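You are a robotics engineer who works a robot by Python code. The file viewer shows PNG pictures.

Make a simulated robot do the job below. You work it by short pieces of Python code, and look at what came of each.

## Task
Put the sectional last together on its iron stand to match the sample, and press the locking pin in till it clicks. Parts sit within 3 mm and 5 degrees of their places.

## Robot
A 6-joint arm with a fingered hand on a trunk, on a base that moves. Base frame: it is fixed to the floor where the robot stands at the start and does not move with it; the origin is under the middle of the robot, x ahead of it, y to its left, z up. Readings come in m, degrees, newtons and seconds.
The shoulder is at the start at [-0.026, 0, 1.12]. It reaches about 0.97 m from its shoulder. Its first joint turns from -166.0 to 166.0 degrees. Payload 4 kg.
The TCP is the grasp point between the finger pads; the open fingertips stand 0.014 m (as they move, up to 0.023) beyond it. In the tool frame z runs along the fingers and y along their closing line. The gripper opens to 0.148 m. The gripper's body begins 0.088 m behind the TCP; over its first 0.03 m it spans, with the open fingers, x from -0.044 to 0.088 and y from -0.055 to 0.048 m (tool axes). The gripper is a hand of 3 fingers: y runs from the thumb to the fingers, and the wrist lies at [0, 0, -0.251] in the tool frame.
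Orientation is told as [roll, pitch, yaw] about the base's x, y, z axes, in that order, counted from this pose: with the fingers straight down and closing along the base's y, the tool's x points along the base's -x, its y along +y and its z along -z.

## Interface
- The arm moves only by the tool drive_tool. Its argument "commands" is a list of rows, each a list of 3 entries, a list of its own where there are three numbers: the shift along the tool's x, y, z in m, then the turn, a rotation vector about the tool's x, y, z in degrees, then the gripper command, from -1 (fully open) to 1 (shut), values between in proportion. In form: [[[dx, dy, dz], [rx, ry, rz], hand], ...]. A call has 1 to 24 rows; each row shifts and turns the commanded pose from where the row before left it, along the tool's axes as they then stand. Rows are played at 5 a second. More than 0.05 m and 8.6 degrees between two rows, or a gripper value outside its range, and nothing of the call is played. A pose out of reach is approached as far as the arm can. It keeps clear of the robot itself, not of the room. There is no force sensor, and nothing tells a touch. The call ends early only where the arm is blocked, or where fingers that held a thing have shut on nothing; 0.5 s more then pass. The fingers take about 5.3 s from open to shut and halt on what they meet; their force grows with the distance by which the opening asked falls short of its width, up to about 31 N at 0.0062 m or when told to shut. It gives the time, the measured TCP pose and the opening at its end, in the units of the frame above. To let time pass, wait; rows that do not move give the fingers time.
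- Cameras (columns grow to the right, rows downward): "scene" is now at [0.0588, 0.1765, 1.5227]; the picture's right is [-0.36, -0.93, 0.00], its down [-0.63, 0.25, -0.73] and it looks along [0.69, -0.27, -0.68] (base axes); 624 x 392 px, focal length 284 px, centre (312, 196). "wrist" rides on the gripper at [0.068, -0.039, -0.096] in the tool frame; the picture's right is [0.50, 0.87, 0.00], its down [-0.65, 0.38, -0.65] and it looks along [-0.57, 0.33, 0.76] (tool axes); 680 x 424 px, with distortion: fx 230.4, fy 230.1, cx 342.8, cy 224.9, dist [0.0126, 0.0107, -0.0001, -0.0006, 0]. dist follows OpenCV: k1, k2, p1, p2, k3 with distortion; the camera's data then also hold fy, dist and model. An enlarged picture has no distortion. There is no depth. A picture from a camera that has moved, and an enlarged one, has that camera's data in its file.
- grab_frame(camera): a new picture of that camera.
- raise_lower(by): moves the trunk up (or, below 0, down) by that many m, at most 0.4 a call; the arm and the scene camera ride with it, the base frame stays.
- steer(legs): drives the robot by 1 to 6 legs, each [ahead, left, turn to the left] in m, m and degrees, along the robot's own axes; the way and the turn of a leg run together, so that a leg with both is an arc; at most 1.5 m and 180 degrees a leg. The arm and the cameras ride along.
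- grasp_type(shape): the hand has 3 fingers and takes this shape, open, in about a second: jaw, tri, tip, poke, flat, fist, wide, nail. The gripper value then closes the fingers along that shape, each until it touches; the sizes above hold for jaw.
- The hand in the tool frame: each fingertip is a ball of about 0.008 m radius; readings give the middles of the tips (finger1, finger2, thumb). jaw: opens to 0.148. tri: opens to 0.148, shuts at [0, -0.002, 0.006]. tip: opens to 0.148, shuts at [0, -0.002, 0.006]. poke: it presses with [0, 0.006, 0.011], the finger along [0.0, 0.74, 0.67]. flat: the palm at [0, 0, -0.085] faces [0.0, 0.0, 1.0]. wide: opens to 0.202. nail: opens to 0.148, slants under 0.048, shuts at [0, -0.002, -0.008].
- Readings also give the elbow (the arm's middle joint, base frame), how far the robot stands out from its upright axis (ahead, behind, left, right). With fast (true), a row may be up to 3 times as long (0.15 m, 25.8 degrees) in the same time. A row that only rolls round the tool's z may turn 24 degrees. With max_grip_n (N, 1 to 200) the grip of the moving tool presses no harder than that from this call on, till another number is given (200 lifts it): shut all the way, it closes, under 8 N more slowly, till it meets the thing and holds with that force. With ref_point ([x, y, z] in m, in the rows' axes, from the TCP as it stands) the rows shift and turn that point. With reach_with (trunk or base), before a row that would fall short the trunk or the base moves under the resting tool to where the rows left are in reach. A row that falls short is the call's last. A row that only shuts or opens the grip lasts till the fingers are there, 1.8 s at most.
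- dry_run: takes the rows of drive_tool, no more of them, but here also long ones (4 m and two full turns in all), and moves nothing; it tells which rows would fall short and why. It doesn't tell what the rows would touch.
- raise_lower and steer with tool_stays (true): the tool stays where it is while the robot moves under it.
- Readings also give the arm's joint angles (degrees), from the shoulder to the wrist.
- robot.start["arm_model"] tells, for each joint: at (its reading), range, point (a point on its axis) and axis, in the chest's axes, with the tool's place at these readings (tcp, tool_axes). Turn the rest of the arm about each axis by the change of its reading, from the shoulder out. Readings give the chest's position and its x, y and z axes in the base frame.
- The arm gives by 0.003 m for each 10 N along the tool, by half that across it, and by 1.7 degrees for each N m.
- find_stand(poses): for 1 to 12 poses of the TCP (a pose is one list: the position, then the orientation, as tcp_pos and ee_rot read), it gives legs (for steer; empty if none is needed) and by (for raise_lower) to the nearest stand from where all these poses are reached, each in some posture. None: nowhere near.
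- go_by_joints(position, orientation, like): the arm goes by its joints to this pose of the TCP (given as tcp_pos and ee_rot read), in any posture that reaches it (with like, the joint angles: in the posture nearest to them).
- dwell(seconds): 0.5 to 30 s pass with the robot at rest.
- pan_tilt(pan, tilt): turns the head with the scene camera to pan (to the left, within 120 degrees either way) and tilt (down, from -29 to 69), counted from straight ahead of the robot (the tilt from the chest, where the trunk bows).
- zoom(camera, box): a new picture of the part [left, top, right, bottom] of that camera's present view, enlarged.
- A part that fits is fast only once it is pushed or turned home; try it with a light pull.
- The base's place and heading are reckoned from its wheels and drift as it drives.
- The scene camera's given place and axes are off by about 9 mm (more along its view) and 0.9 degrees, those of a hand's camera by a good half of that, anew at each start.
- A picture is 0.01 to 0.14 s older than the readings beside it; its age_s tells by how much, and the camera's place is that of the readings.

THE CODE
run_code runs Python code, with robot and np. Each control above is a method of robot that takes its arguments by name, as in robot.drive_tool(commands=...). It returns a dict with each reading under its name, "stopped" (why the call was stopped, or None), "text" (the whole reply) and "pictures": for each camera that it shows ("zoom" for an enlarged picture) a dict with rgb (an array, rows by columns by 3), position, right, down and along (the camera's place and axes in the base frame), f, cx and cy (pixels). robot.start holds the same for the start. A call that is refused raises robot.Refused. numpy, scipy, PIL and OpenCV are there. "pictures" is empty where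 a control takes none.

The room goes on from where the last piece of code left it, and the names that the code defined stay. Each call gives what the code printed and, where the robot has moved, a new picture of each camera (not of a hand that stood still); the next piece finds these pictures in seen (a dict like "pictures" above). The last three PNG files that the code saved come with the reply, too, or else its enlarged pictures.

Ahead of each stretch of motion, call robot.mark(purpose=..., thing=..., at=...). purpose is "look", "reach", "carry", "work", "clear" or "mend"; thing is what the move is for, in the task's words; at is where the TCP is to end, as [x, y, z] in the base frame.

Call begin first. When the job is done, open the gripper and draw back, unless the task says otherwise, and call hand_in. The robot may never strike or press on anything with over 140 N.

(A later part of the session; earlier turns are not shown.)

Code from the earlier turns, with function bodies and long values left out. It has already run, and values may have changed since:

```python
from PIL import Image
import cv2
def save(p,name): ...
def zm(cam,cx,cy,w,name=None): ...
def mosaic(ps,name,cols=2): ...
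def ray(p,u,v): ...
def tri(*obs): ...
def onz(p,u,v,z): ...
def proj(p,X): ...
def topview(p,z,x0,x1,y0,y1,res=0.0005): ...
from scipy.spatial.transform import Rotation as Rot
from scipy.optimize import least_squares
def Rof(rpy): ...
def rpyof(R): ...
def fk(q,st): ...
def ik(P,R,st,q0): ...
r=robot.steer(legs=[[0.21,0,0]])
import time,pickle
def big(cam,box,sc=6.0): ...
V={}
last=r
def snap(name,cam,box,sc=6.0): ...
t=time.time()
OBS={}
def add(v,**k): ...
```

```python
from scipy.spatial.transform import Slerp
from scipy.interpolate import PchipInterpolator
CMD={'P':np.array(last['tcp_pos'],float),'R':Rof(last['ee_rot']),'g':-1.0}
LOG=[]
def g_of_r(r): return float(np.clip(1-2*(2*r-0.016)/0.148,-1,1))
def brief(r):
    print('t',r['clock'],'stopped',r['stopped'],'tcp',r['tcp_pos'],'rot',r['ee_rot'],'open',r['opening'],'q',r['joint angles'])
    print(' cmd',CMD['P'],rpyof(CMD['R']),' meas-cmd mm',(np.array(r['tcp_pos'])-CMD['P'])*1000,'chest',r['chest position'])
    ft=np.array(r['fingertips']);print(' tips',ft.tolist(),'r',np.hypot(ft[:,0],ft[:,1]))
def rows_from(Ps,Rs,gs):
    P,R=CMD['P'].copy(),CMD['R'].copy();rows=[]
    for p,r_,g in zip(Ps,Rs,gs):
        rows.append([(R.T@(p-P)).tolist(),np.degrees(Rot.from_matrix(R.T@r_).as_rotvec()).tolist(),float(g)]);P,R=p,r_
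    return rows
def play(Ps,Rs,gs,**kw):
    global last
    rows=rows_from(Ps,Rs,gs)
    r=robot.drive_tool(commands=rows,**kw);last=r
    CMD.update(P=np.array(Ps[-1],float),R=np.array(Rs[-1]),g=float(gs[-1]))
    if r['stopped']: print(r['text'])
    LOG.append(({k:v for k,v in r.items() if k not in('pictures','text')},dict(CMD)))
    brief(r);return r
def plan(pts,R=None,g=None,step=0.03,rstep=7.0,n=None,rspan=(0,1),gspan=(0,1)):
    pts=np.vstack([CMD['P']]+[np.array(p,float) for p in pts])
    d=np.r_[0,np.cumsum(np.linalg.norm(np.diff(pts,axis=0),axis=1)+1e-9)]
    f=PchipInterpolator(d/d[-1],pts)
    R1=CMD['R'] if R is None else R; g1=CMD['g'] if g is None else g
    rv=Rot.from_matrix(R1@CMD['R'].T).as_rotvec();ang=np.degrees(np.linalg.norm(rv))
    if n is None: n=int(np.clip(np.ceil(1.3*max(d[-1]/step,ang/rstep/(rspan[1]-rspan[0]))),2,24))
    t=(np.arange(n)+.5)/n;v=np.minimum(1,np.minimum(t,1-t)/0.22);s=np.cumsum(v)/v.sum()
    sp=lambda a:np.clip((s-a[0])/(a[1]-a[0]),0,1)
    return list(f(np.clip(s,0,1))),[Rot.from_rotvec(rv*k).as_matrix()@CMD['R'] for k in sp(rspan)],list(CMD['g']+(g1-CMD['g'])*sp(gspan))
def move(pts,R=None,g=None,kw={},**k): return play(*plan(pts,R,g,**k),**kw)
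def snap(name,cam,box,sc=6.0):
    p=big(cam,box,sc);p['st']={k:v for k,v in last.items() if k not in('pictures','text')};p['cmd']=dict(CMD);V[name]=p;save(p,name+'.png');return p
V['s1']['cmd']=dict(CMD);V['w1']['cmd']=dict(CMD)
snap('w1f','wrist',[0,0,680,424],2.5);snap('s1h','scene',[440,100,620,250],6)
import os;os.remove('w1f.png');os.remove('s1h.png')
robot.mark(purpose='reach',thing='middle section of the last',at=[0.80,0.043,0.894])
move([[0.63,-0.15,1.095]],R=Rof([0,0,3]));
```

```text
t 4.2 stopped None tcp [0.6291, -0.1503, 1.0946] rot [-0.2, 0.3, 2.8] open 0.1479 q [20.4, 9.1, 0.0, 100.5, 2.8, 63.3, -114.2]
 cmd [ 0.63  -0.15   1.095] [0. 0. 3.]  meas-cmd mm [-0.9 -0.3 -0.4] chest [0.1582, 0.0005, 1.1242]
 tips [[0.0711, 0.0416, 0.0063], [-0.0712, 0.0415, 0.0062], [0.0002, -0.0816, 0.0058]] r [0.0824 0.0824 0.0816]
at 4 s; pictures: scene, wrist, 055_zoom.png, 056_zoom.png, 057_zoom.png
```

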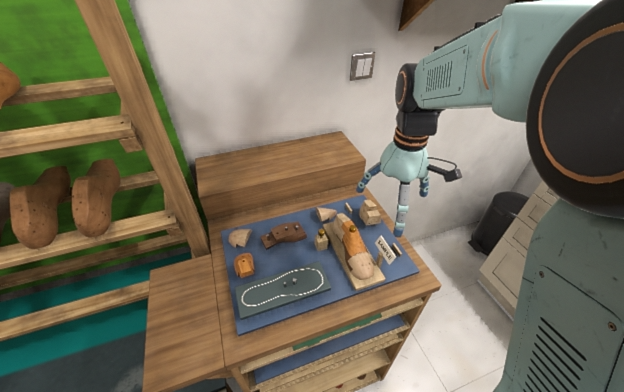

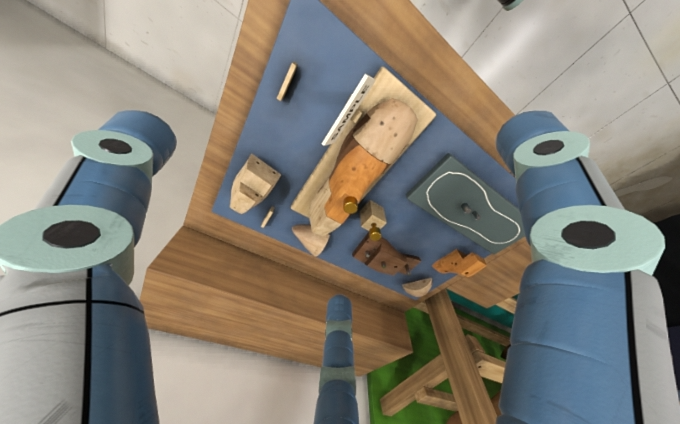

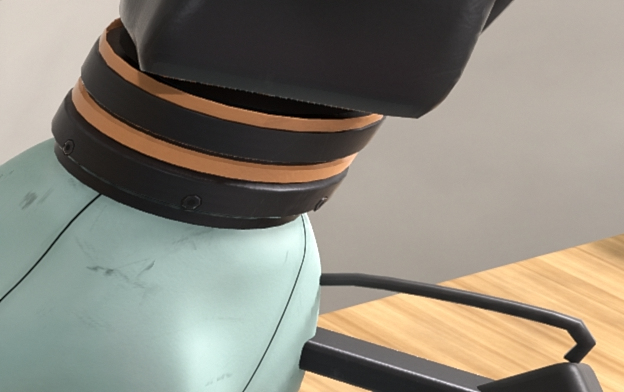

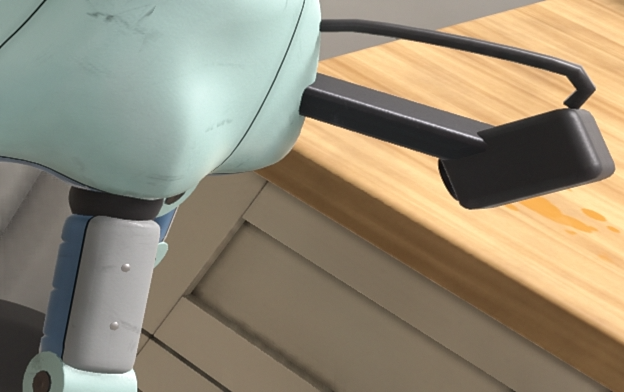

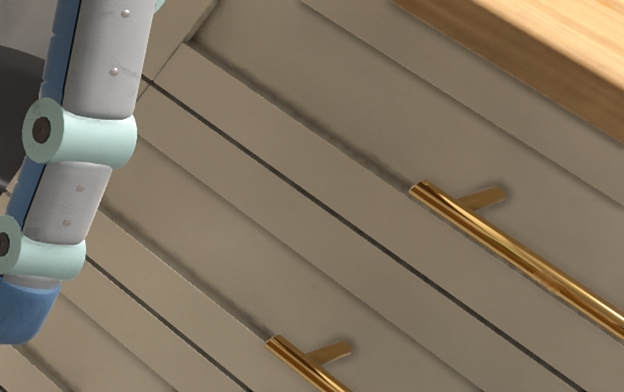

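```python
snap('w2','wrist',[205,55,535,310],5)
snap('s2','scene',[345,140,449,240],6)
move([[0.745,-0.015,1.025]],R=Rof([0,0,6]));
```

```text
t 6.4 stopped None tcp [0.7454, -0.0151, 1.024] rot [0.0, -0.1, 6.0] open 0.1479 q [1.8, 25.6, 0.0, 86.1, 0.2, 60.3, -97.8]
 cmd [ 0.745 -0.015  1.025] [0. 0. 6.]  meas-cmd mm [ 0.4 -0.1 -1. ] chest [0.1583, 0.0005, 1.1242]
 tips [[0.0711, 0.0416, 0.0063], [-0.0712, 0.0415, 0.0062], [0.0002, -0.0816, 0.0058]] r [0.0824 0.0824 0.0816]
at 6 s; pictures: scene, wrist, w2.png, s2.png
```

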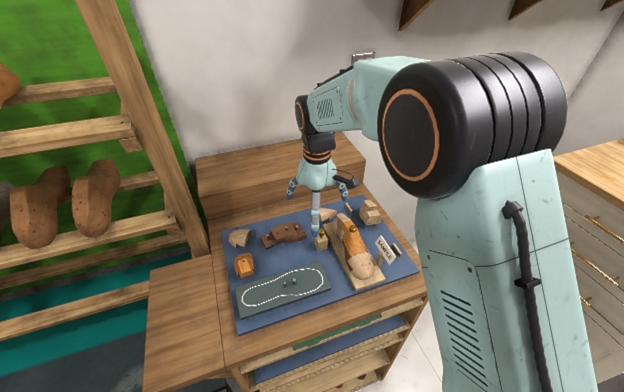

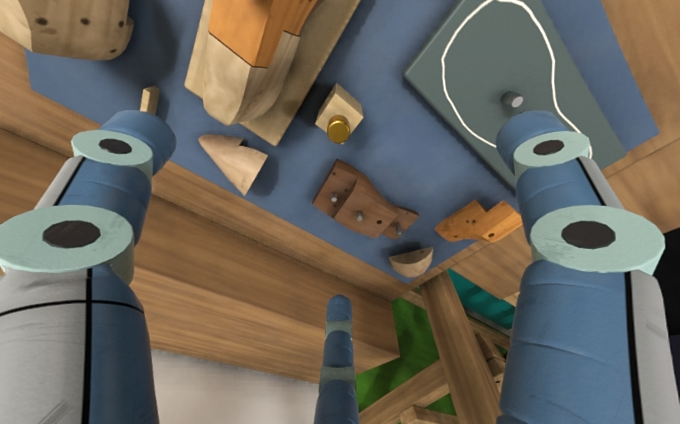

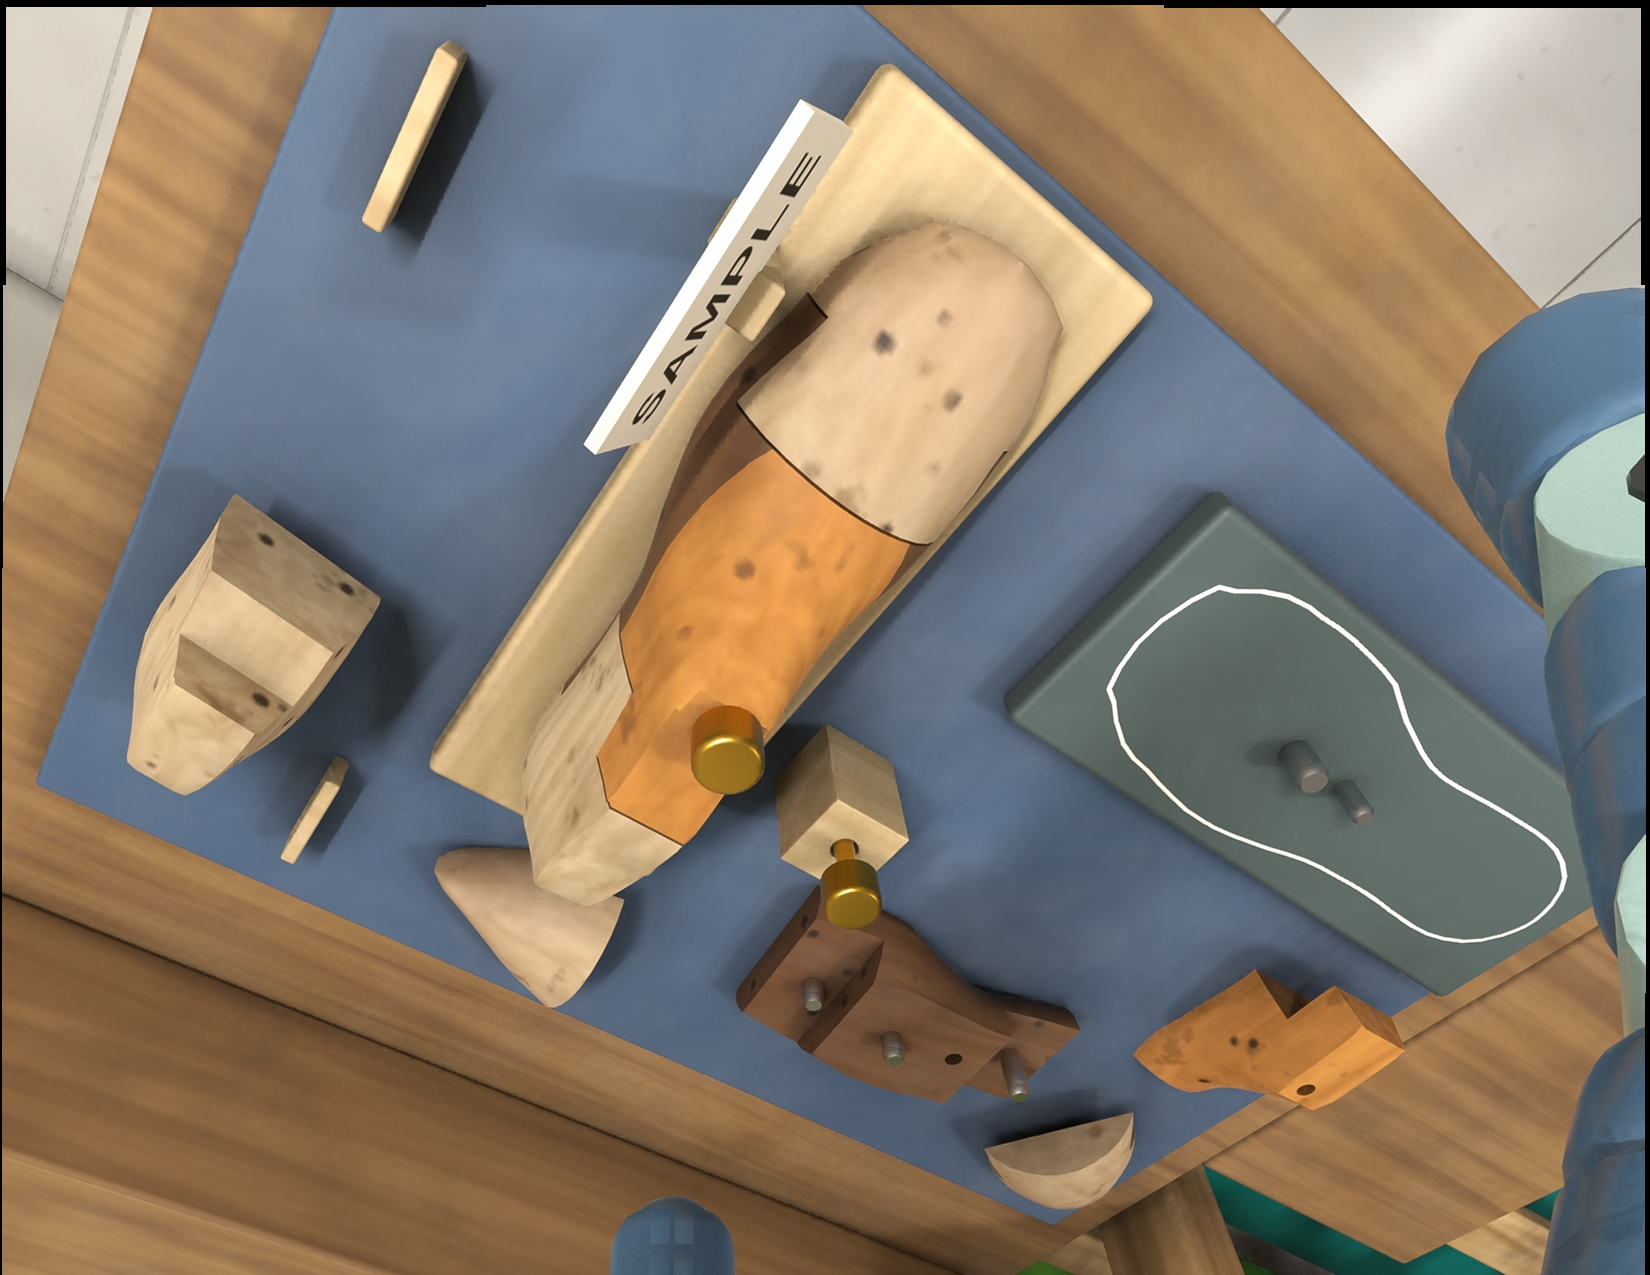

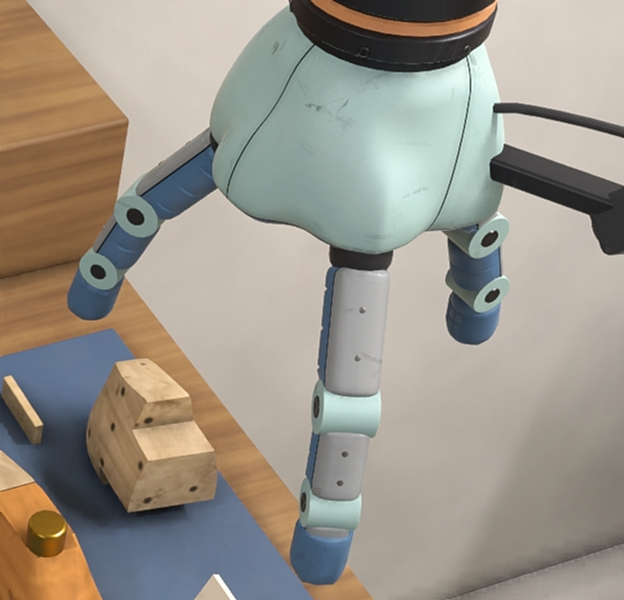

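```python
snap('w3','wrist',[270,0,570,295],5)
snap('s3','scene',[270,140,374,240],6)
snap('w3b','wrist',[0,0,280,200],4);
```

```text
at 6 s; pictures: w3.png, s3.png, w3b.png
```

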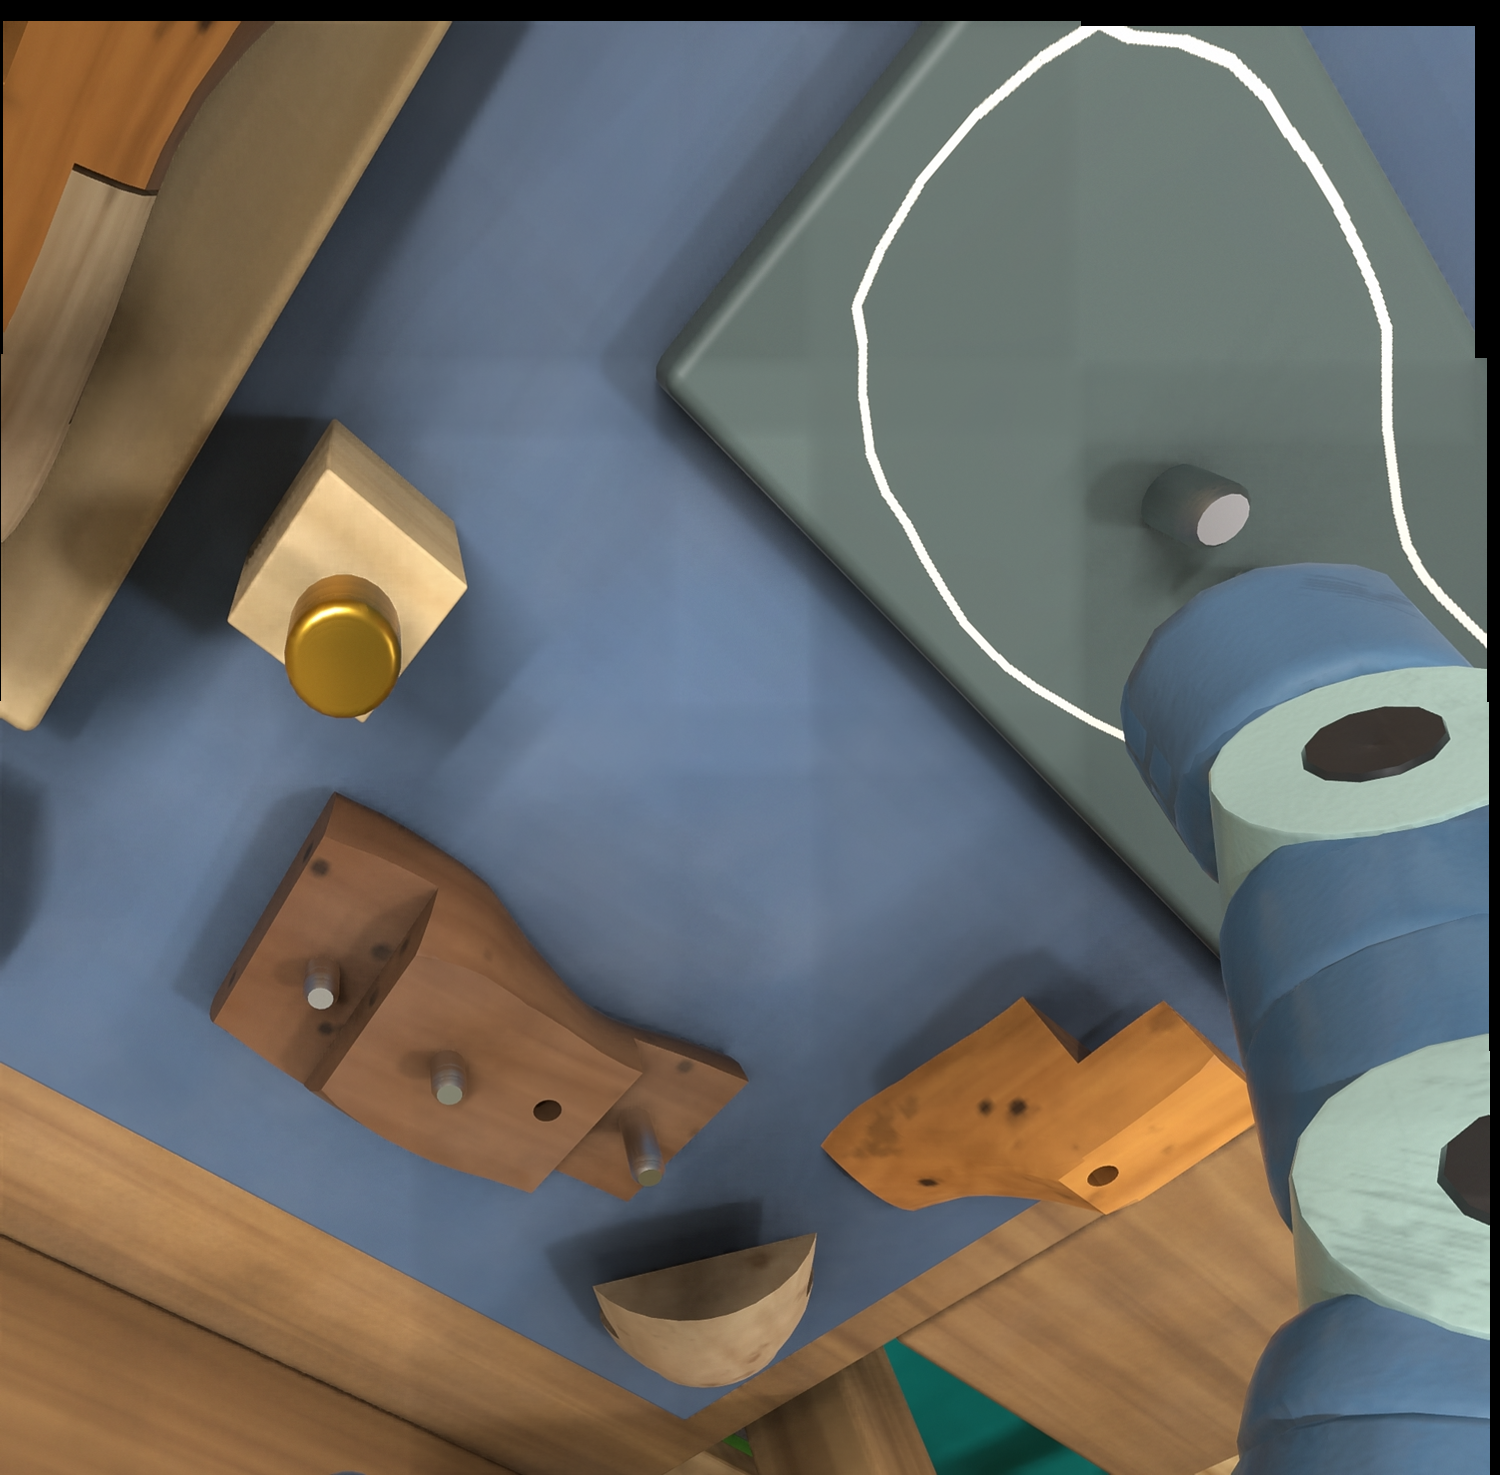

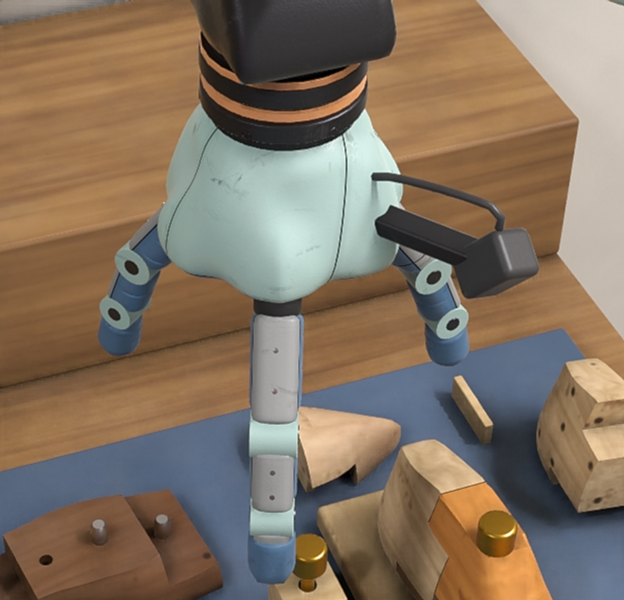

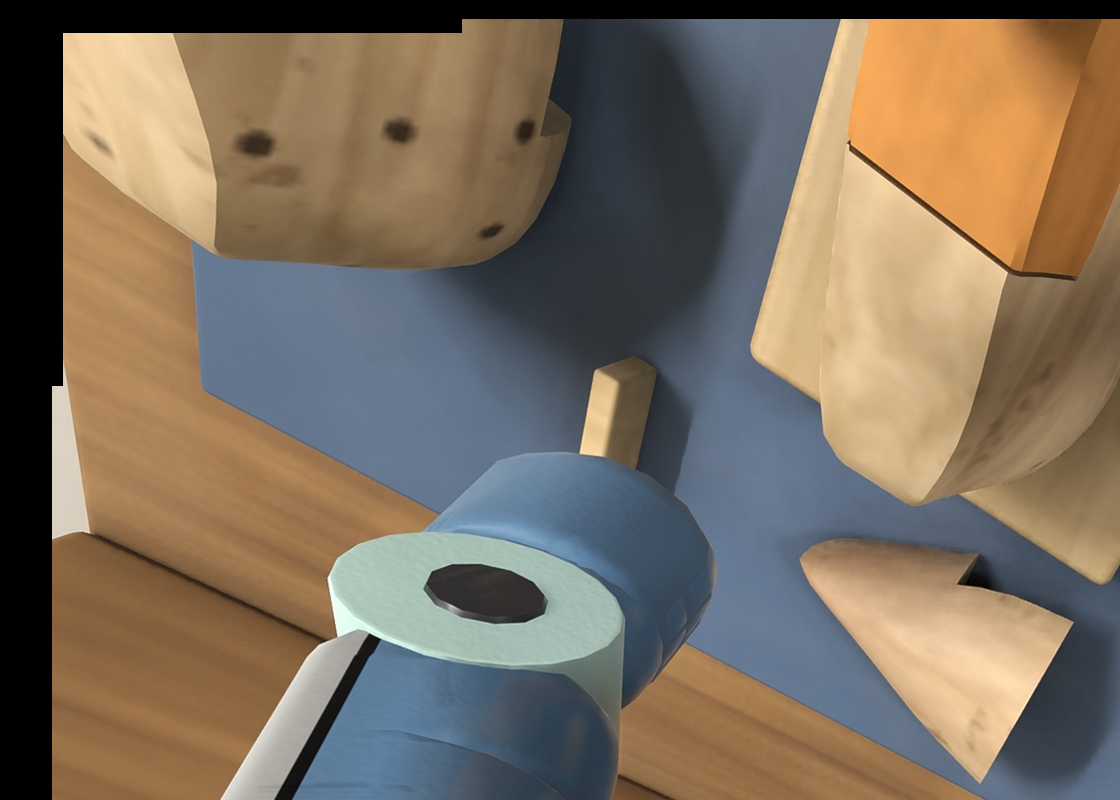

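```python
del OBS['k2']
add('w2',bigpeg=(1313,780),smallpeg=(1361,815),hpeg=(1019.5,1096),mpeg=(895,1059),tpeg=(813.5,1005),bhole=(953.5,1059),ihole=(1305.5,1089.5),
 matBR=(37,781),matBL=(1055,1225),k1=(952,400),k3=(883.5,342),hk1=(346,588.5),hk2=(266,540),hk3=(260,699.5),
 b_rearR=(1080,1029),b_stepR=(1009,1037),b_stepL=(945,1102),b_fstepL=(811,1053),b_fstepR=(873,986),
 h_botR=(379,599),h_botL=(235,494),h_ledR=(332,652),h_ledL=(211,568),h_inR=(295,707),h_inL=(180,634),h_topR=(254,736),h_topL=(174,683),
 t_L=(1133,1113),t_R=(985,1150),i_topL=(1404,1050),i_topR=(1363,1026),i_ovR=(1335,987),i_botR=(1256,970),
 ik1=(1234,1041.5),ik2=(1253,1043.5),oL=(1110,689),oR=(1220,588),pb1=(908,838),pb2=(838,800),pb3=(781,853),i_inR=(1292,1016))
add('w3',bigpeg=(1223,519.5),hpeg=(650,1177),mpeg=(449.5,1094),tpeg=(320.5,998.5),bhole=(547.5,1110.5),ihole=(1102.5,1175.5),matBL=(687,1420),
 b_rearR=(748,1080),b_stepR=(642,1073),b_stepL=(531,1193),b_fstepL=(320,1091),b_fstepR=(416,956),t_L=(817,1233),t_R=(593,1286),i_topR=(1215,1054),i_ovR=(1165,1001),i_botR=(1024,997),
 ik1=(985.5,1107),ik2=(1018,1107.5),oL=(857,306),pb1=(467,586),pb2=(331,469),pb3=(228,621),i_inR=(1080,1061))
add('w1',ik1=(1081,890),ik2=(1097,892),oL=(954,634),oR=(1039,563),pb1=(791,758),pb3=(686,774),i_inR=(1127,873))
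add('s1',oL=(613,511),oR=(646,591),pb1=(614,345),pb2=(677,329))
V['w3b']['key']='w3';V['s2']['key']='w2';V['s3']['key']='w3';V['s1h']['key']='w1';V['w1f']['key']='w1'
add('w3b',matBR=(202,389))
Image.fromarray(V['w1f']['rgb']).save('a.png');Image.fromarray(V['s1h']['rgb']).save('b.png')
```

```text
at 6 s; pictures: a.png, b.png
```

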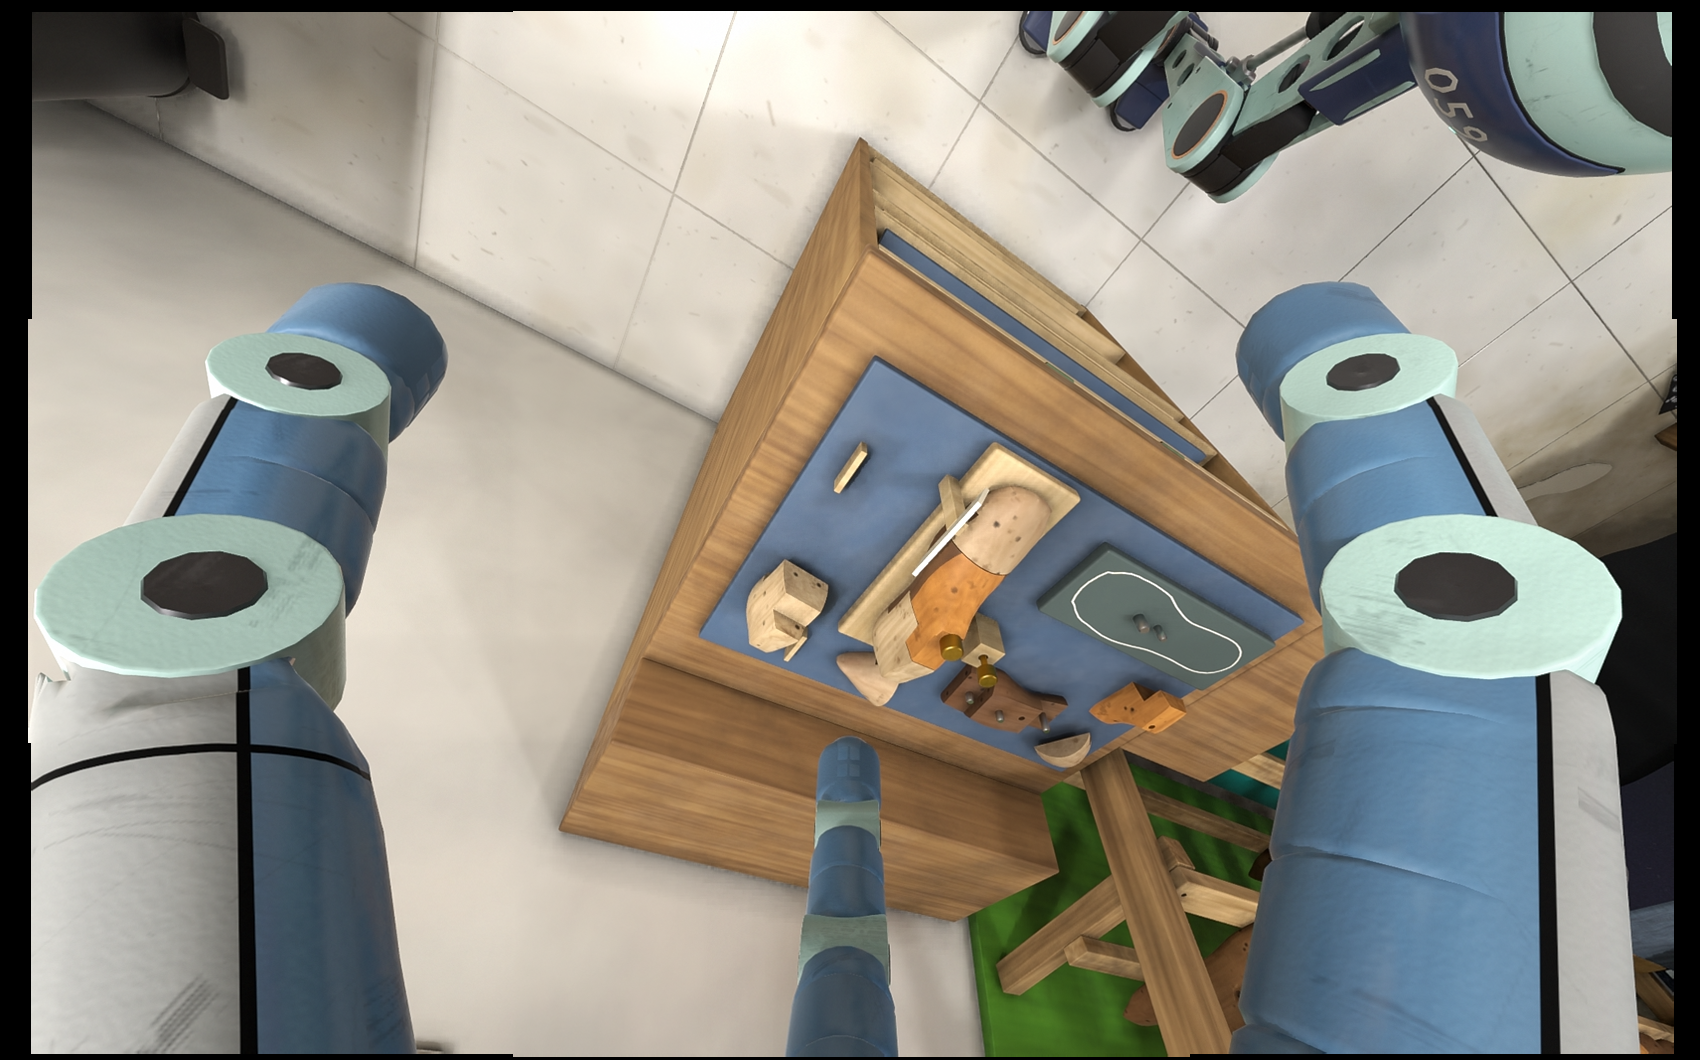

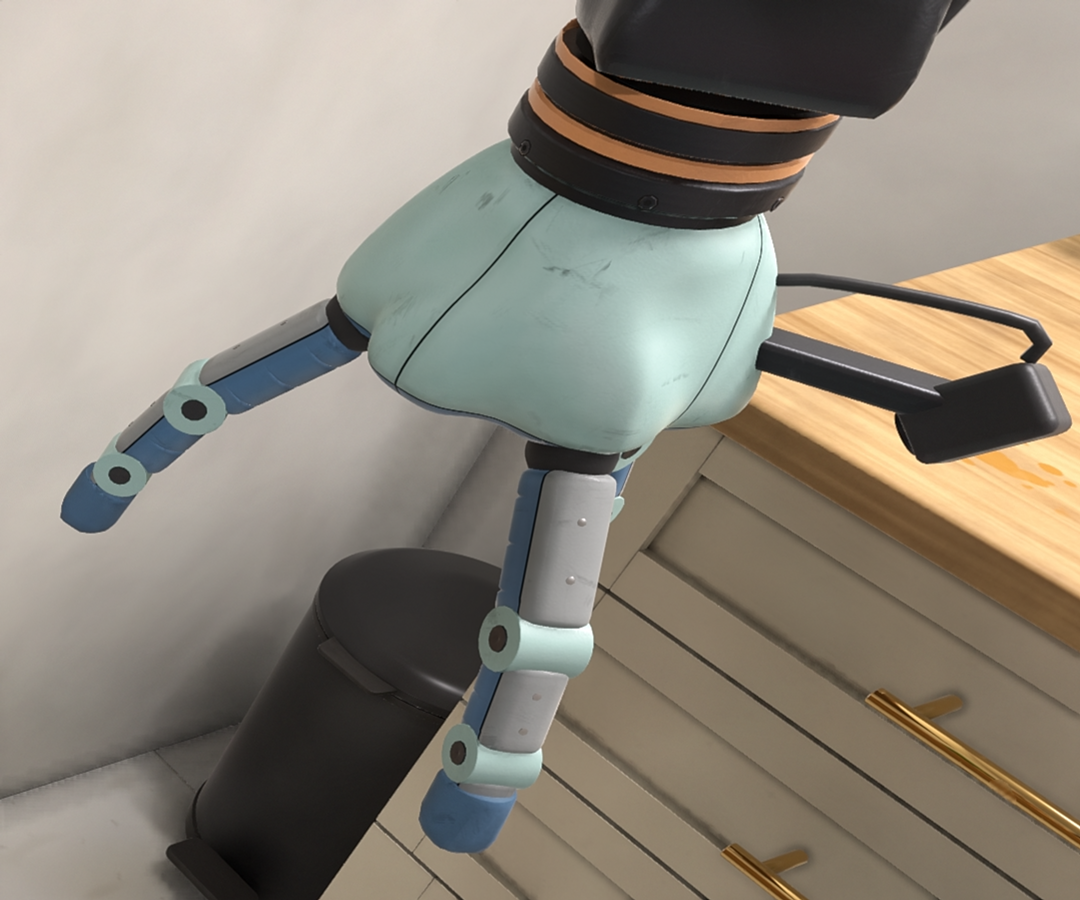

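```python
for k in V: print(k,V[k]['position'],V[k]['along'],V[k]['right'])
V['s1']['key']='w1'
HOBS=[('w1f',2,1,0,(304,370)),('w1f',0,-1,0,(1363,370.5)),('w1f',2,1,1,(204,583)),('w1f',0,-1,1,(1456.5,585)),
('s1h',1,-1,0,(119.5,475)),('s1h',1,-1,1,(194.5,410)),('s1h',0,1,0,(458,752.5)),('s1h',0,1,1,(497.5,638)),
('s2',1,-1,0,(97,271.5)),('s2',1,-1,1,(135,216)),('s2',2,1,0,(491.5,295)),('s2',2,1,1,(489,237)),('s2',0,1,0,(303.5,502)),('s2',0,1,1,(316,407)),
('s3',1,-1,0,(114,314.5)),('s3',1,-1,1,(132,267.5)),('s3',2,1,0,(454,324)),('s3',2,1,1,(434,277))]
add('s2',hk1=(148,500),hk2=(193,489.5),hk3=(149,420))
def orth(M):
    u,_,vt=np.linalg.svd(M);return u@vt
def camR(p): return orth(np.stack([p['right'],p['down'],p['along']],1))
# nominal mount
for k in ('w1','w2','w3'):
    p=V[k];R=Rof(p['st']['ee_rot']);print(R.T@(p['position']-p['st']['tcp_pos']),Rot.from_matrix(R.T@camR(p)).as_rotvec())
def shift(a,b,ua,va,s=30):
    A=V[a];B=V[b];ub=ua-A['cx']+B['cx'];vb=va-A['cy']+B['cy']
    pa=cv2.getRectSubPix(cv2.cvtColor(A['rgb'],cv2.COLOR_RGB2GRAY),(2*s,2*s),(ua,va)).astype(np.float32);pb=cv2.getRectSubPix(cv2.cvtColor(B['rgb'],cv2.COLOR_RGB2GRAY),(2*s,2*s),(ub,vb)).astype(np.float32)
    return cv2.findTransformECC(pa,pb,np.eye(2,3,dtype=np.float32),cv2.MOTION_TRANSLATION)[1][:,2]
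print(shift('s1','s2',930,180),shift('s1','s3',910,180),shift('s1','s3',400,275))
```

```text
s1 [0.2728 0.1779 1.5226] [ 0.6849 -0.2652 -0.6786] [-0.3609 -0.9326  0.0002]
w1 [ 0.4386 -0.3257  1.2588] [ 0.5659  0.3264 -0.757 ] [-0.5005  0.8658 -0.0008]
w1f [ 0.4386 -0.3257  1.2588] [ 0.5659  0.3264 -0.757 ] [-0.5005  0.8658 -0.0008]
s1h [0.2728 0.1779 1.5226] [ 0.6849 -0.2652 -0.6786] [-0.3609 -0.9326  0.0002]
w2 [ 0.5642 -0.1919  1.1917] [ 0.5454  0.3529 -0.7602] [-0.5431  0.8397  0.0002]
s2 [0.2721 0.1779 1.5227] [ 0.6856 -0.2653 -0.678 ] [-0.3609 -0.9326  0.    ]
w3 [ 0.682  -0.0605  1.1212] [ 0.5309  0.3833 -0.7559] [-0.587   0.8096 -0.0018]
s3 [0.2722 0.1779 1.5227] [ 0.6855 -0.2653 -0.678 ] [-0.3609 -0.9326  0.    ]
w3b [ 0.682  -0.0605  1.1212] [ 0.5309  0.3833 -0.7559] [-0.587   0.8096 -0.0018]
[ 0.0677 -0.0388 -0.0965] [-0.6431 -0.3718  1.0023]
[ 0.0674 -0.0387 -0.0966] [-0.6464 -0.3718  0.9995]
[ 0.0676 -0.0385 -0.0973] [-0.6443 -0.3735  1.0015]
[-0.5173  0.4565] [-0.4786  0.4803] [-0.1611  0.4787]
at 6 s; pictures: none, as the robot has not moved
```

```python
from scipy.sparse import lil_matrix
def mount():
    ts=[];rs=[];ks=set()
    for k,p in V.items():
        if p['cam']=='wrist' and p.get('key',k) not in ks:
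            ks.add(p.get('key',k));R=Rof(p['st']['ee_rot']);ts.append(R.T@(p['position']-p['st']['tcp_pos']));rs.append(R.T@camR(p))
    return np.mean(ts,0),orth(np.mean(rs,0))
MT,MR=mount()
def toolpose(p):
    R=camR(p)@MR.T;return p['position']-R@MT,R
CAL={'wrist':np.zeros(6),'scene':np.zeros(6)};PV={};LM={};HP=np.array([0.078,0.01,-0.01,0.067,0.011,-0.035])
def campose(p,cal,pv=None):
    R=camR(p);t=p['position']+R@cal[:3];R=R@Rot.from_rotvec(cal[3:]).as_matrix()
    if pv is not None: t=t+pv[:3];R=Rot.from_rotvec(pv[3:]).as_matrix()@R
    return t,R
def vkey(k): return (V[k]['cam'],V[k].get('key',k))
def C(k):
    p=V[k];t,R=campose(p,CAL[p['cam']],PV.get(vkey(k)));q=dict(p);q.update(position=t,right=R[:,0],down=R[:,1],along=R[:,2]);return q
PHI=np.radians([30.03,150.05,270.14])
SIG={}
LEVEL=[['b_stepR','b_stepL','b_fstepL','b_fstepR','bhole'],['matFL','matFR','matBL','matBR'],['bigpeg','smallpeg'],['oL','oR']]
def BA(ps=0.0003,rs=0.001,verbose=True):
    global HP
    names=[n for n,o in OBS.items() if len({vkey(v) for v in o})>=2]
    keys=sorted({vkey(v) for n in names for v in OBS[n]}|{vkey(h[0]) for h in HOBS})
    X0=[LM[n] if n in LM else tri(*[(C(v),*uv) for v,uv in OBS[n].items()])[0] for n in names]
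    x0=np.r_[CAL['wrist'],CAL['scene'],HP,np.concatenate([PV.get(k,np.zeros(6)) for k in keys]),np.ravel(X0)]
    o=18+6*len(keys);views=sorted({v for n in names for v in OBS[n]}|{h[0] for h in HOBS})
    byv={v:([i for i,n in enumerate(names) if v in OBS[n]],np.array([OBS[n][v] for n in names if v in OBS[n]]).reshape(-1,2),np.array([SIG.get(n,2. if ('mat' in n or 'top' in n) else 1.) for n in names if v in OBS[n]])) for v in views}
    def res(x,rep=False):
        cal={'wrist':x[:6],'scene':x[6:12]};hp=x[12:18];pv=dict(zip(keys,x[18:o].reshape(-1,6)));X=x[o:].reshape(-1,3)
        cp={v:campose(V[v],cal[V[v]['cam']],pv[vkey(v)]) for v in views}
        def pr(v,P):
            t,R=cp[v];c=(np.atleast_2d(P)-t)@R;return V[v]['f']*c[:,:2]/c[:,2:]+[V[v]['cx'],V[v]['cy']]
        out=[]
        for v,(ii,uv,sg) in byv.items():
            if ii:
                e=pr(v,X[ii])-uv;out.append((e/sg[:,None]).ravel())
                if rep: print(v,'rms %.2f'%np.sqrt((e**2).mean()),[(names[i],np.round(k,1).tolist()) for i,k in zip(ii,e) if np.abs(k).max()>2.5])
        for v,fi,s,j,uv in HOBS:
            wk=V[v].get('key',v);t,R=campose(V[wk],np.zeros(6),pv[('wrist',wk)]);R=R@MR.T;t=t-R@MT
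            r_,w,z=hp[3*j:3*j+3];c,sn=np.cos(PHI[fi]),np.sin(PHI[fi])
            e=(pr(v,t+R@np.array([r_*c-s*w*sn,0.0005+r_*sn+s*w*c,z]))-uv).ravel()
            out.append(e/(1.5 if V[v]['cam']=='wrist' else 1))
            if rep and np.abs(e).max()>1.5: print('hand',v,fi,j,e)
        for g in LEVEL:
            z=X[[names.index(n) for n in g if n in names],2];out.append((z-z.mean())/0.0003)
        out+= [x[:3]/0.004,x[3:6]/0.008,x[6:9]/0.008,x[9:12]/0.015]
        for k in keys: out+=[pv[k][:3]/(ps if k[0]=='wrist' else 0.0001),pv[k][3:]/(rs if k[0]=='wrist' else 0.0003)]
        return np.concatenate(out)
    s=least_squares(res,x0,x_scale=0.001,loss='soft_l1',f_scale=1.5,max_nfev=40);x=s.x
    CAL['wrist']=x[:6];CAL['scene']=x[6:12];HP=x[12:18];PV.update(zip(keys,x[18:o].reshape(-1,6)));LM.update(zip(names,x[o:].reshape(-1,3)))
    if verbose:
        res(x,True);sd=np.sqrt(np.diag(np.linalg.inv(s.jac.T@s.jac)))
        print('wrist',x[:6],'sd',sd[:6]);print('scene',x[6:12],'sd',sd[6:12]);print(HP)
        for k in keys: 
            if k[0]=='wrist': print(k,PV[k])
t=time.time();BA();print(time.time()-t)
for n in LM: print(n,LM[n])
```

```text
s1 rms 1.27 [('bigpeg', [-0.5, 2.8]), ('matFR', [3.8, 0.1]), ('matBL', [-3.0, 1.3]), ('hk1', [3.8, 0.6]), ('b_stepR', [0.4, -2.7]), ('pb1', [5.8, 0.9])]
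s2 rms 0.71 []
w1 rms 1.03 [('b_fstepR', [3.8, -5.2])]
w2 rms 0.81 [('pb3', [-0.9, 2.9]), ('i_inR', [-2.9, 1.5])]
w3 rms 0.68 []
w3b rms 0.51 []
hand w1f 2 0 [3.6499 0.2887]
hand w1f 0 0 [ 3.84   -0.5625]
hand w1f 2 1 [-1.5034  1.0584]
hand w1f 0 1 [-1.8318 -0.6264]
wrist [ 0.0028  0.0007  0.0049 -0.003  -0.0024  0.0009] sd [0.0002 0.0029 0.0034 0.0014 0.0014 0.0012]
scene [-0.0014 -0.0113 -0.0068  0.003  -0.0018  0.0032] sd [0.0014 0.0034 0.0031 0.0016 0.002  0.0012]
[ 0.0783  0.0083 -0.0261  0.0665  0.0088 -0.0579]
('wrist', 'w1') [ 0.     -0.     -0.0001 -0.0002 -0.0004 -0.0001]
('wrist', 'w2') [ 0.0001  0.      0.0003 -0.0003 -0.0001 -0.0006]
('wrist', 'w3') [-0.0001 -0.     -0.0003 -0.      0.0005  0.0005]
4.914418935775757
bigpeg [0.6415 0.0849 0.9116]
smallpeg [0.6423 0.1088 0.9112]
hpeg [0.7978 0.1103 0.918 ]
mpeg [0.8038 0.0539 0.921 ]
tpeg [0.8077 0.0213 0.9074]
bhole [0.801  0.0818 0.9102]
ihole [0.7325 0.1896 0.9239]
matFL [0.5759 0.2407 0.8813]
matFR [ 0.5635 -0.2378  0.8812]
matBR [ 0.8822 -0.2451  0.8812]
matBL [0.8946 0.235  0.8814]
pintop [ 0.7332 -0.0244  0.9475]
spintop [ 0.6934 -0.0955  0.9762]
k1 [ 0.6118 -0.0876  0.9243]
k3 [ 0.6113 -0.107   0.9194]
hk1 [ 0.7446 -0.1849  0.9028]
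hk2 [ 0.74   -0.208   0.9066]
hk3 [ 0.7648 -0.1921  0.9374]
b_rearR [0.773  0.1249 0.8958]
b_stepR [0.7801 0.0918 0.9099]
b_stepL [0.8234 0.0968 0.9101]
b_fstepL [0.8275 0.0348 0.9101]
b_fstepR [0.7856 0.0308 0.9101]
h_botR [ 0.7458 -0.176   0.8968]
h_botL [ 0.7373 -0.2198  0.8978]
h_ledR [ 0.7449 -0.181   0.9325]
h_ledL [ 0.7386 -0.2149  0.9326]
h_inR [ 0.7631 -0.1832  0.936 ]
h_inL [ 0.7595 -0.2157  0.9338]
h_topR [ 0.765  -0.1893  0.951 ]
h_topL [ 0.7611 -0.2111  0.9507]
t_L [0.7975 0.1794 0.898 ]
t_R [0.8505 0.1457 0.8978]
i_topL [0.6992 0.2008 0.9232]
i_topR [0.6988 0.1773 0.9233]
i_ovR [0.6989 0.1737 0.9066]
i_botR [0.7202 0.1697 0.8837]
ik1 [0.742  0.1733 0.9019]
ik2 [0.7365 0.1755 0.9057]
oL [0.656  0.019  0.8969]
oR [0.6156 0.0204 0.8968]
pb1 [ 0.7196 -0.0101  0.9214]
pb2 [ 0.7184 -0.0375  0.9225]
pb3 [ 0.7467 -0.0383  0.921 ]
i_inR [0.7196 0.1754 0.9052]
at 6 s; pictures: none, as the robot has not moved
```

```python
def sphere_outline(p,c,r):
    d=c-p['position'];L=np.linalg.norm(d);d/=L;a=np.cross(d,[0.3,0.5,0.1]);a/=np.linalg.norm(a);b=np.cross(d,a)
    th=np.linspace(0,2*np.pi,60)[:,None];rr=r*np.sqrt(1-(r/L)**2)
    return proj(p,c-d*r*r/L+rr*(a*np.cos(th)+b*np.sin(th)))
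def crop(k,u,v,w,h=None,out=600,polys=(),pts=(),grid=0,gain=1.0):
    im=V[k]['rgb'] if isinstance(k,str) else k['rgb'];h=h or w;s=out/w;l,t=u-w/2,v-h/2
    o=cv2.warpAffine(im,np.array([[s,0,-l*s],[0,s,-t*s]]),(int(out),int(h*s)),flags=cv2.INTER_CUBIC)
    if gain!=1: o=(255*(o/255.)**(1/gain)).astype(np.uint8)
    for q in polys: cv2.polylines(o,[np.round((np.array(q)-[l,t])*s*16).astype(np.int32)],False,(255,0,0),1,cv2.LINE_AA,4)
    for q in pts:
        x,y=np.round((np.array(q)-[l,t])*s*16).astype(int);cv2.circle(o,(int(x),int(y)),40,(0,255,0),1,cv2.LINE_AA,4)
    if grid:
        for x in np.arange(np.ceil(l/grid)*grid,l+w,grid):
            X=int(round((x-l)*s));cv2.line(o,(X,0),(X,8),(255,255,0),1);cv2.putText(o,str(int(x)),(X+2,18),0,0.38,(255,255,0),1)
        for y in np.arange(np.ceil(t/grid)*grid,t+h,grid):
            Y=int(round((y-t)*s));cv2.line(o,(0,Y),(8,Y),(255,255,0),1);cv2.putText(o,str(int(y)),(10,Y+4),0,0.38,(255,255,0),1)
    return o
def TP(k):
    wk=V[k].get('key',k);t,R=campose(V[wk],np.zeros(6),PV.get(('wrist',wk)));R=R@MR.T;return t-R@MT,R
ims=[]
for k in ('w1f','s1h','s3'):
    t,R=TP(k)
    for ft in V[k]['st']['fingertips']:
        c=t+R@np.array(ft);o=sphere_outline(C(k),c,0.008);m=o.mean(0)
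        ims.append(crop(k,*m,np.ptp(o,axis=0).max()*2.2,out=400,polys=[o]))
mosaic(ims,'a.png',3)
```

```text
Traceback (most recent call last):
  File "code16", line 26, in <module>
    mosaic(ims,'a.png',3)
    ~~~~~~^^^^^^^^^^^^^^^
  File "code2", line 10, in mosaic
    Image.fromarray(np.vstack([np.hstack(ims[i:i+cols]) for i in range(0,len(ims),cols)])).save(name)
                               ~~~~~~~~~^^^^^^^^^^^^^^^
ValueError: all the input array dimensions except for the concatenation axis must match exactly, but along dimension 0, the array at index 0 has size 400 and the array at index 2 has size 399
at 6 s; pictures: none, as the robot has not moved
```

```python
def mosaic(ps,name,cols=2):
    ims=[p['rgb'] if isinstance(p,dict) else p for p in ps]
    H=max(i.shape[0] for i in ims);W=max(i.shape[1] for i in ims)
    o=np.zeros((H*((len(ims)+cols-1)//cols),W*cols,3),np.uint8)
    for n,i in enumerate(ims): o[n//cols*H:n//cols*H+i.shape[0],n%cols*W:n%cols*W+i.shape[1]]=i
    Image.fromarray(o).save(name)
mosaic(ims,'a.png',3)
```

```text
at 6 s; pictures: a.png
```

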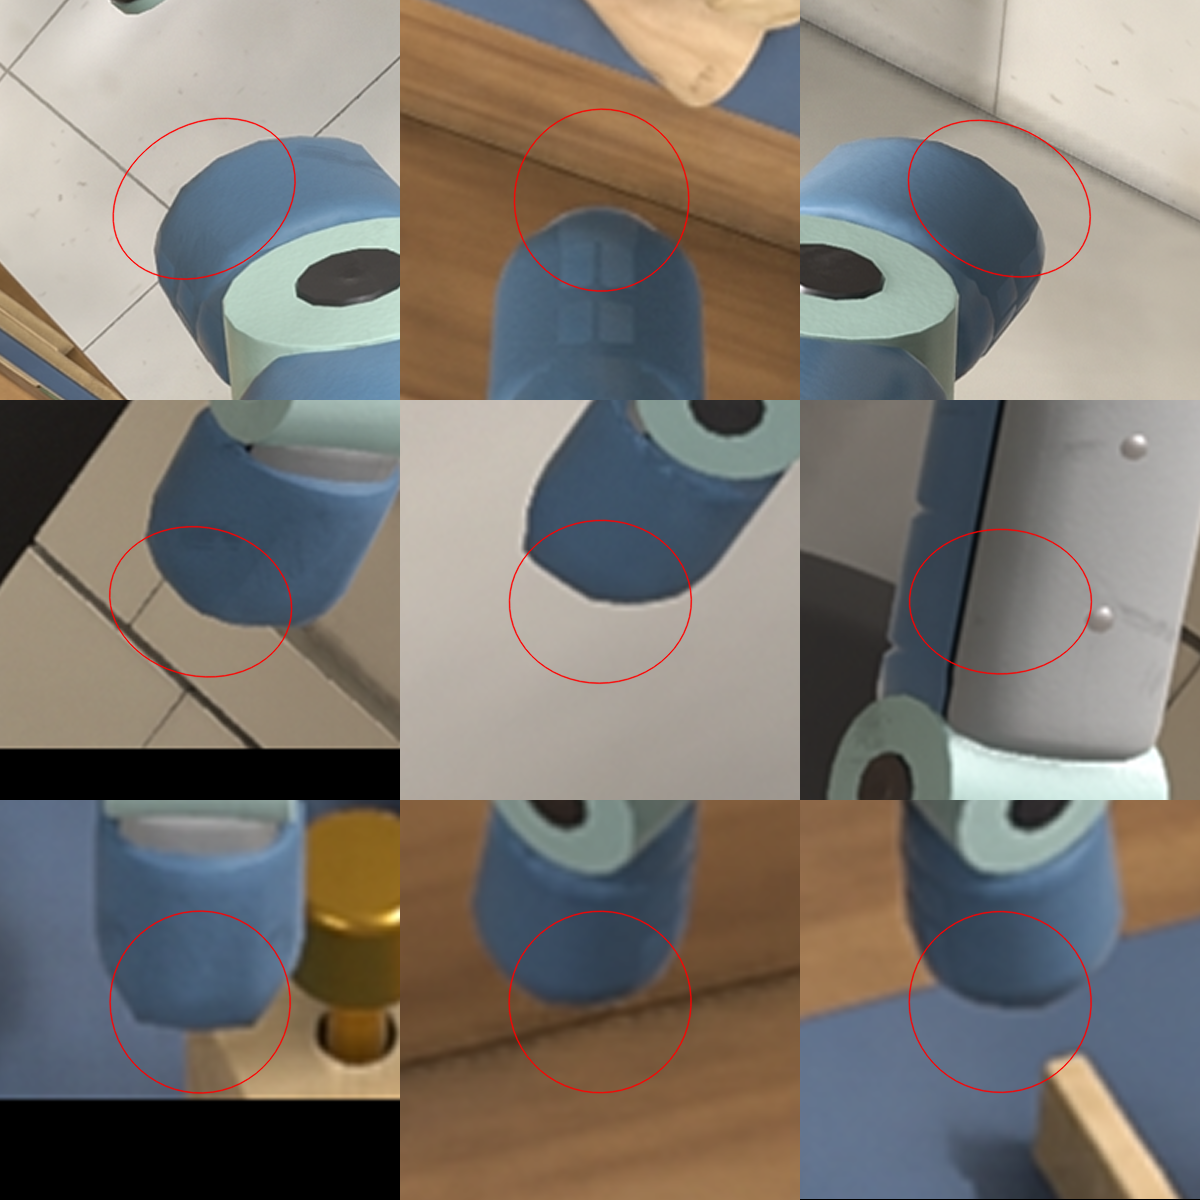

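```python
def frame(o,az):
    T=np.eye(4);T[:3,:3]=Rot.from_euler('z',az,degrees=True).as_matrix();T[:3,3]=o;return T
def ap(T,X): return np.asarray(X,float)@T[:3,:3].T+T[:3,3]
inv=np.linalg.inv
def rect(k,T,z,x0,x1,y0,y1,res=0.0002,gain=1.0,grid=10):
    p=C(k);xs=np.arange(x0,x1,res);ys=np.arange(y1,y0,-res);X,Y=np.meshgrid(xs,ys)
    uv=proj(p,ap(T,np.stack([X.ravel(),Y.ravel(),np.full(X.size,z)],1))).astype(np.float32)
    o=cv2.remap(p['rgb'],uv[:,0].reshape(X.shape),uv[:,1].reshape(X.shape),cv2.INTER_CUBIC)
    if gain!=1: o=(255*(o/255.)**(1/gain)).astype(np.uint8)
    if grid:
        for x in np.arange(np.ceil(x0*1000/grid)*grid,x1*1000,grid):
            c=int(round((x/1000-x0)/res));cv2.putText(o,str(int(x)),(c-8,12),0,0.38,(255,255,0),1)
            for y in np.arange(np.ceil(y0*1000/grid)*grid,y1*1000,grid):
                r_=int(round((y1-y/1000)/res));cv2.drawMarker(o,(c,r_),(255,255,0),cv2.MARKER_CROSS,4)
                if c<grid/1000/res: cv2.putText(o,str(int(y)),(2,r_-2),0,0.38,(255,255,0),1)
    return o
def outline_pts(k,T,z=0):
    res=0.0002;x0,y1=-0.14,0.042
    o=rect(k,T,z,x0,0.08,-0.042,y1,res,grid=0);m=o.min(2)>190;r_,c=np.nonzero(m)
    return np.stack([x0+c*res,y1-r_*res],1)
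d=LM['bigpeg']-LM['smallpeg'];print(np.degrees(np.arctan2(d[1],d[0])));d=LM['matFR']-LM['matFL'];azS=np.degrees(np.arctan2(d[1],d[0]));print(azS)
TS=frame([*LM['bigpeg'][:2],0.8968],azS)
TB=frame([*LM['bhole'][:2],0.8812],-83.5)
mosaic([rect(k,TS,0,-0.15,0.09,-0.045,0.045,0.00018) for k in('s1','w2')],'a.png',1)
mosaic([rect(k,TB,z,-0.06,0.09,-0.045,0.045,0.0002,1.4) for k in('s1','w3') for z in (0.0146,0.029)],'b.png',2)
for k in ('s1','w1','w2'):
    P=outline_pts(k,TS)*1000;print(k,P[:,0].min(),P[:,0].max())
    print([(x,round(float(P[(abs(P[:,0]-x)<.5)&(P[:,1]>0),1].mean()),1),round(float(P[(abs(P[:,0]-x)<.5)&(P[:,1]<0),1].mean()),1)) for x in range(-120,70,10)])
```

```text
-91.84366154022882
-91.48571507841763
s1 -131.0 71.19999999999999
[(-120, 18.0, -18.3), (-110, 22.4, -22.6), (-100, 24.1, -24.3), (-90, 24.2, -24.3), (-80, 24.0, -23.5), (-70, 23.8, -22.7), (-60, 24.2, -21.6), (-50, 24.9, -20.7), (-40, 26.1, -20.9), (-30, 28.5, -23.1), (-20, 31.0, -26.2), (-10, 32.9, -30.0), (0, 34.0, -33.3), (10, 34.1, -34.5), (20, 32.8, -35.2), (30, 30.9, -35.0), (40, 29.5, -34.6), (50, 25.7, -32.3), (60, 19.2, -26.7)]
w1 -131.4 71.39999999999999
[(-120, 18.6, -18.1), (-110, 22.8, -22.3), (-100, 24.5, -23.9), (-90, 24.5, -23.9), (-80, 24.3, -23.2), (-70, 24.2, -22.4), (-60, 24.5, -21.3), (-50, 25.2, -20.4), (-40, 26.4, -20.7), (-30, 28.7, -22.9), (-20, 31.1, -25.9), (-10, 33.1, -29.8), (0, 34.1, -33.1), (10, 34.3, -34.3), (20, 32.9, -34.9), (30, 31.1, -34.7), (40, 29.6, -34.4), (50, 26.0, -32.2), (60, 19.5, -26.7)]
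w2 -140.0 71.39999999999999
[(-120, 18.6, -18.4), (-110, 22.7, -22.5), (-100, 24.3, -24.2), (-90, 24.4, -24.1), (-80, 24.1, -23.4), (-70, 24.0, -22.5), (-60, 24.4, -21.4), (-50, 25.1, -20.5), (-40, 26.4, -20.7), (-30, 28.8, -23.0), (-20, 31.2, -26.0), (-10, 33.1, -29.8), (0, 34.2, -33.1), (10, 34.3, -34.3), (20, 32.9, -34.9), (30, 31.1, -34.7), (40, 29.7, -34.3), (50, 26.0, -32.0), (60, 19.4, -26.4)]
at 6 s; pictures: a.png, b.png
```

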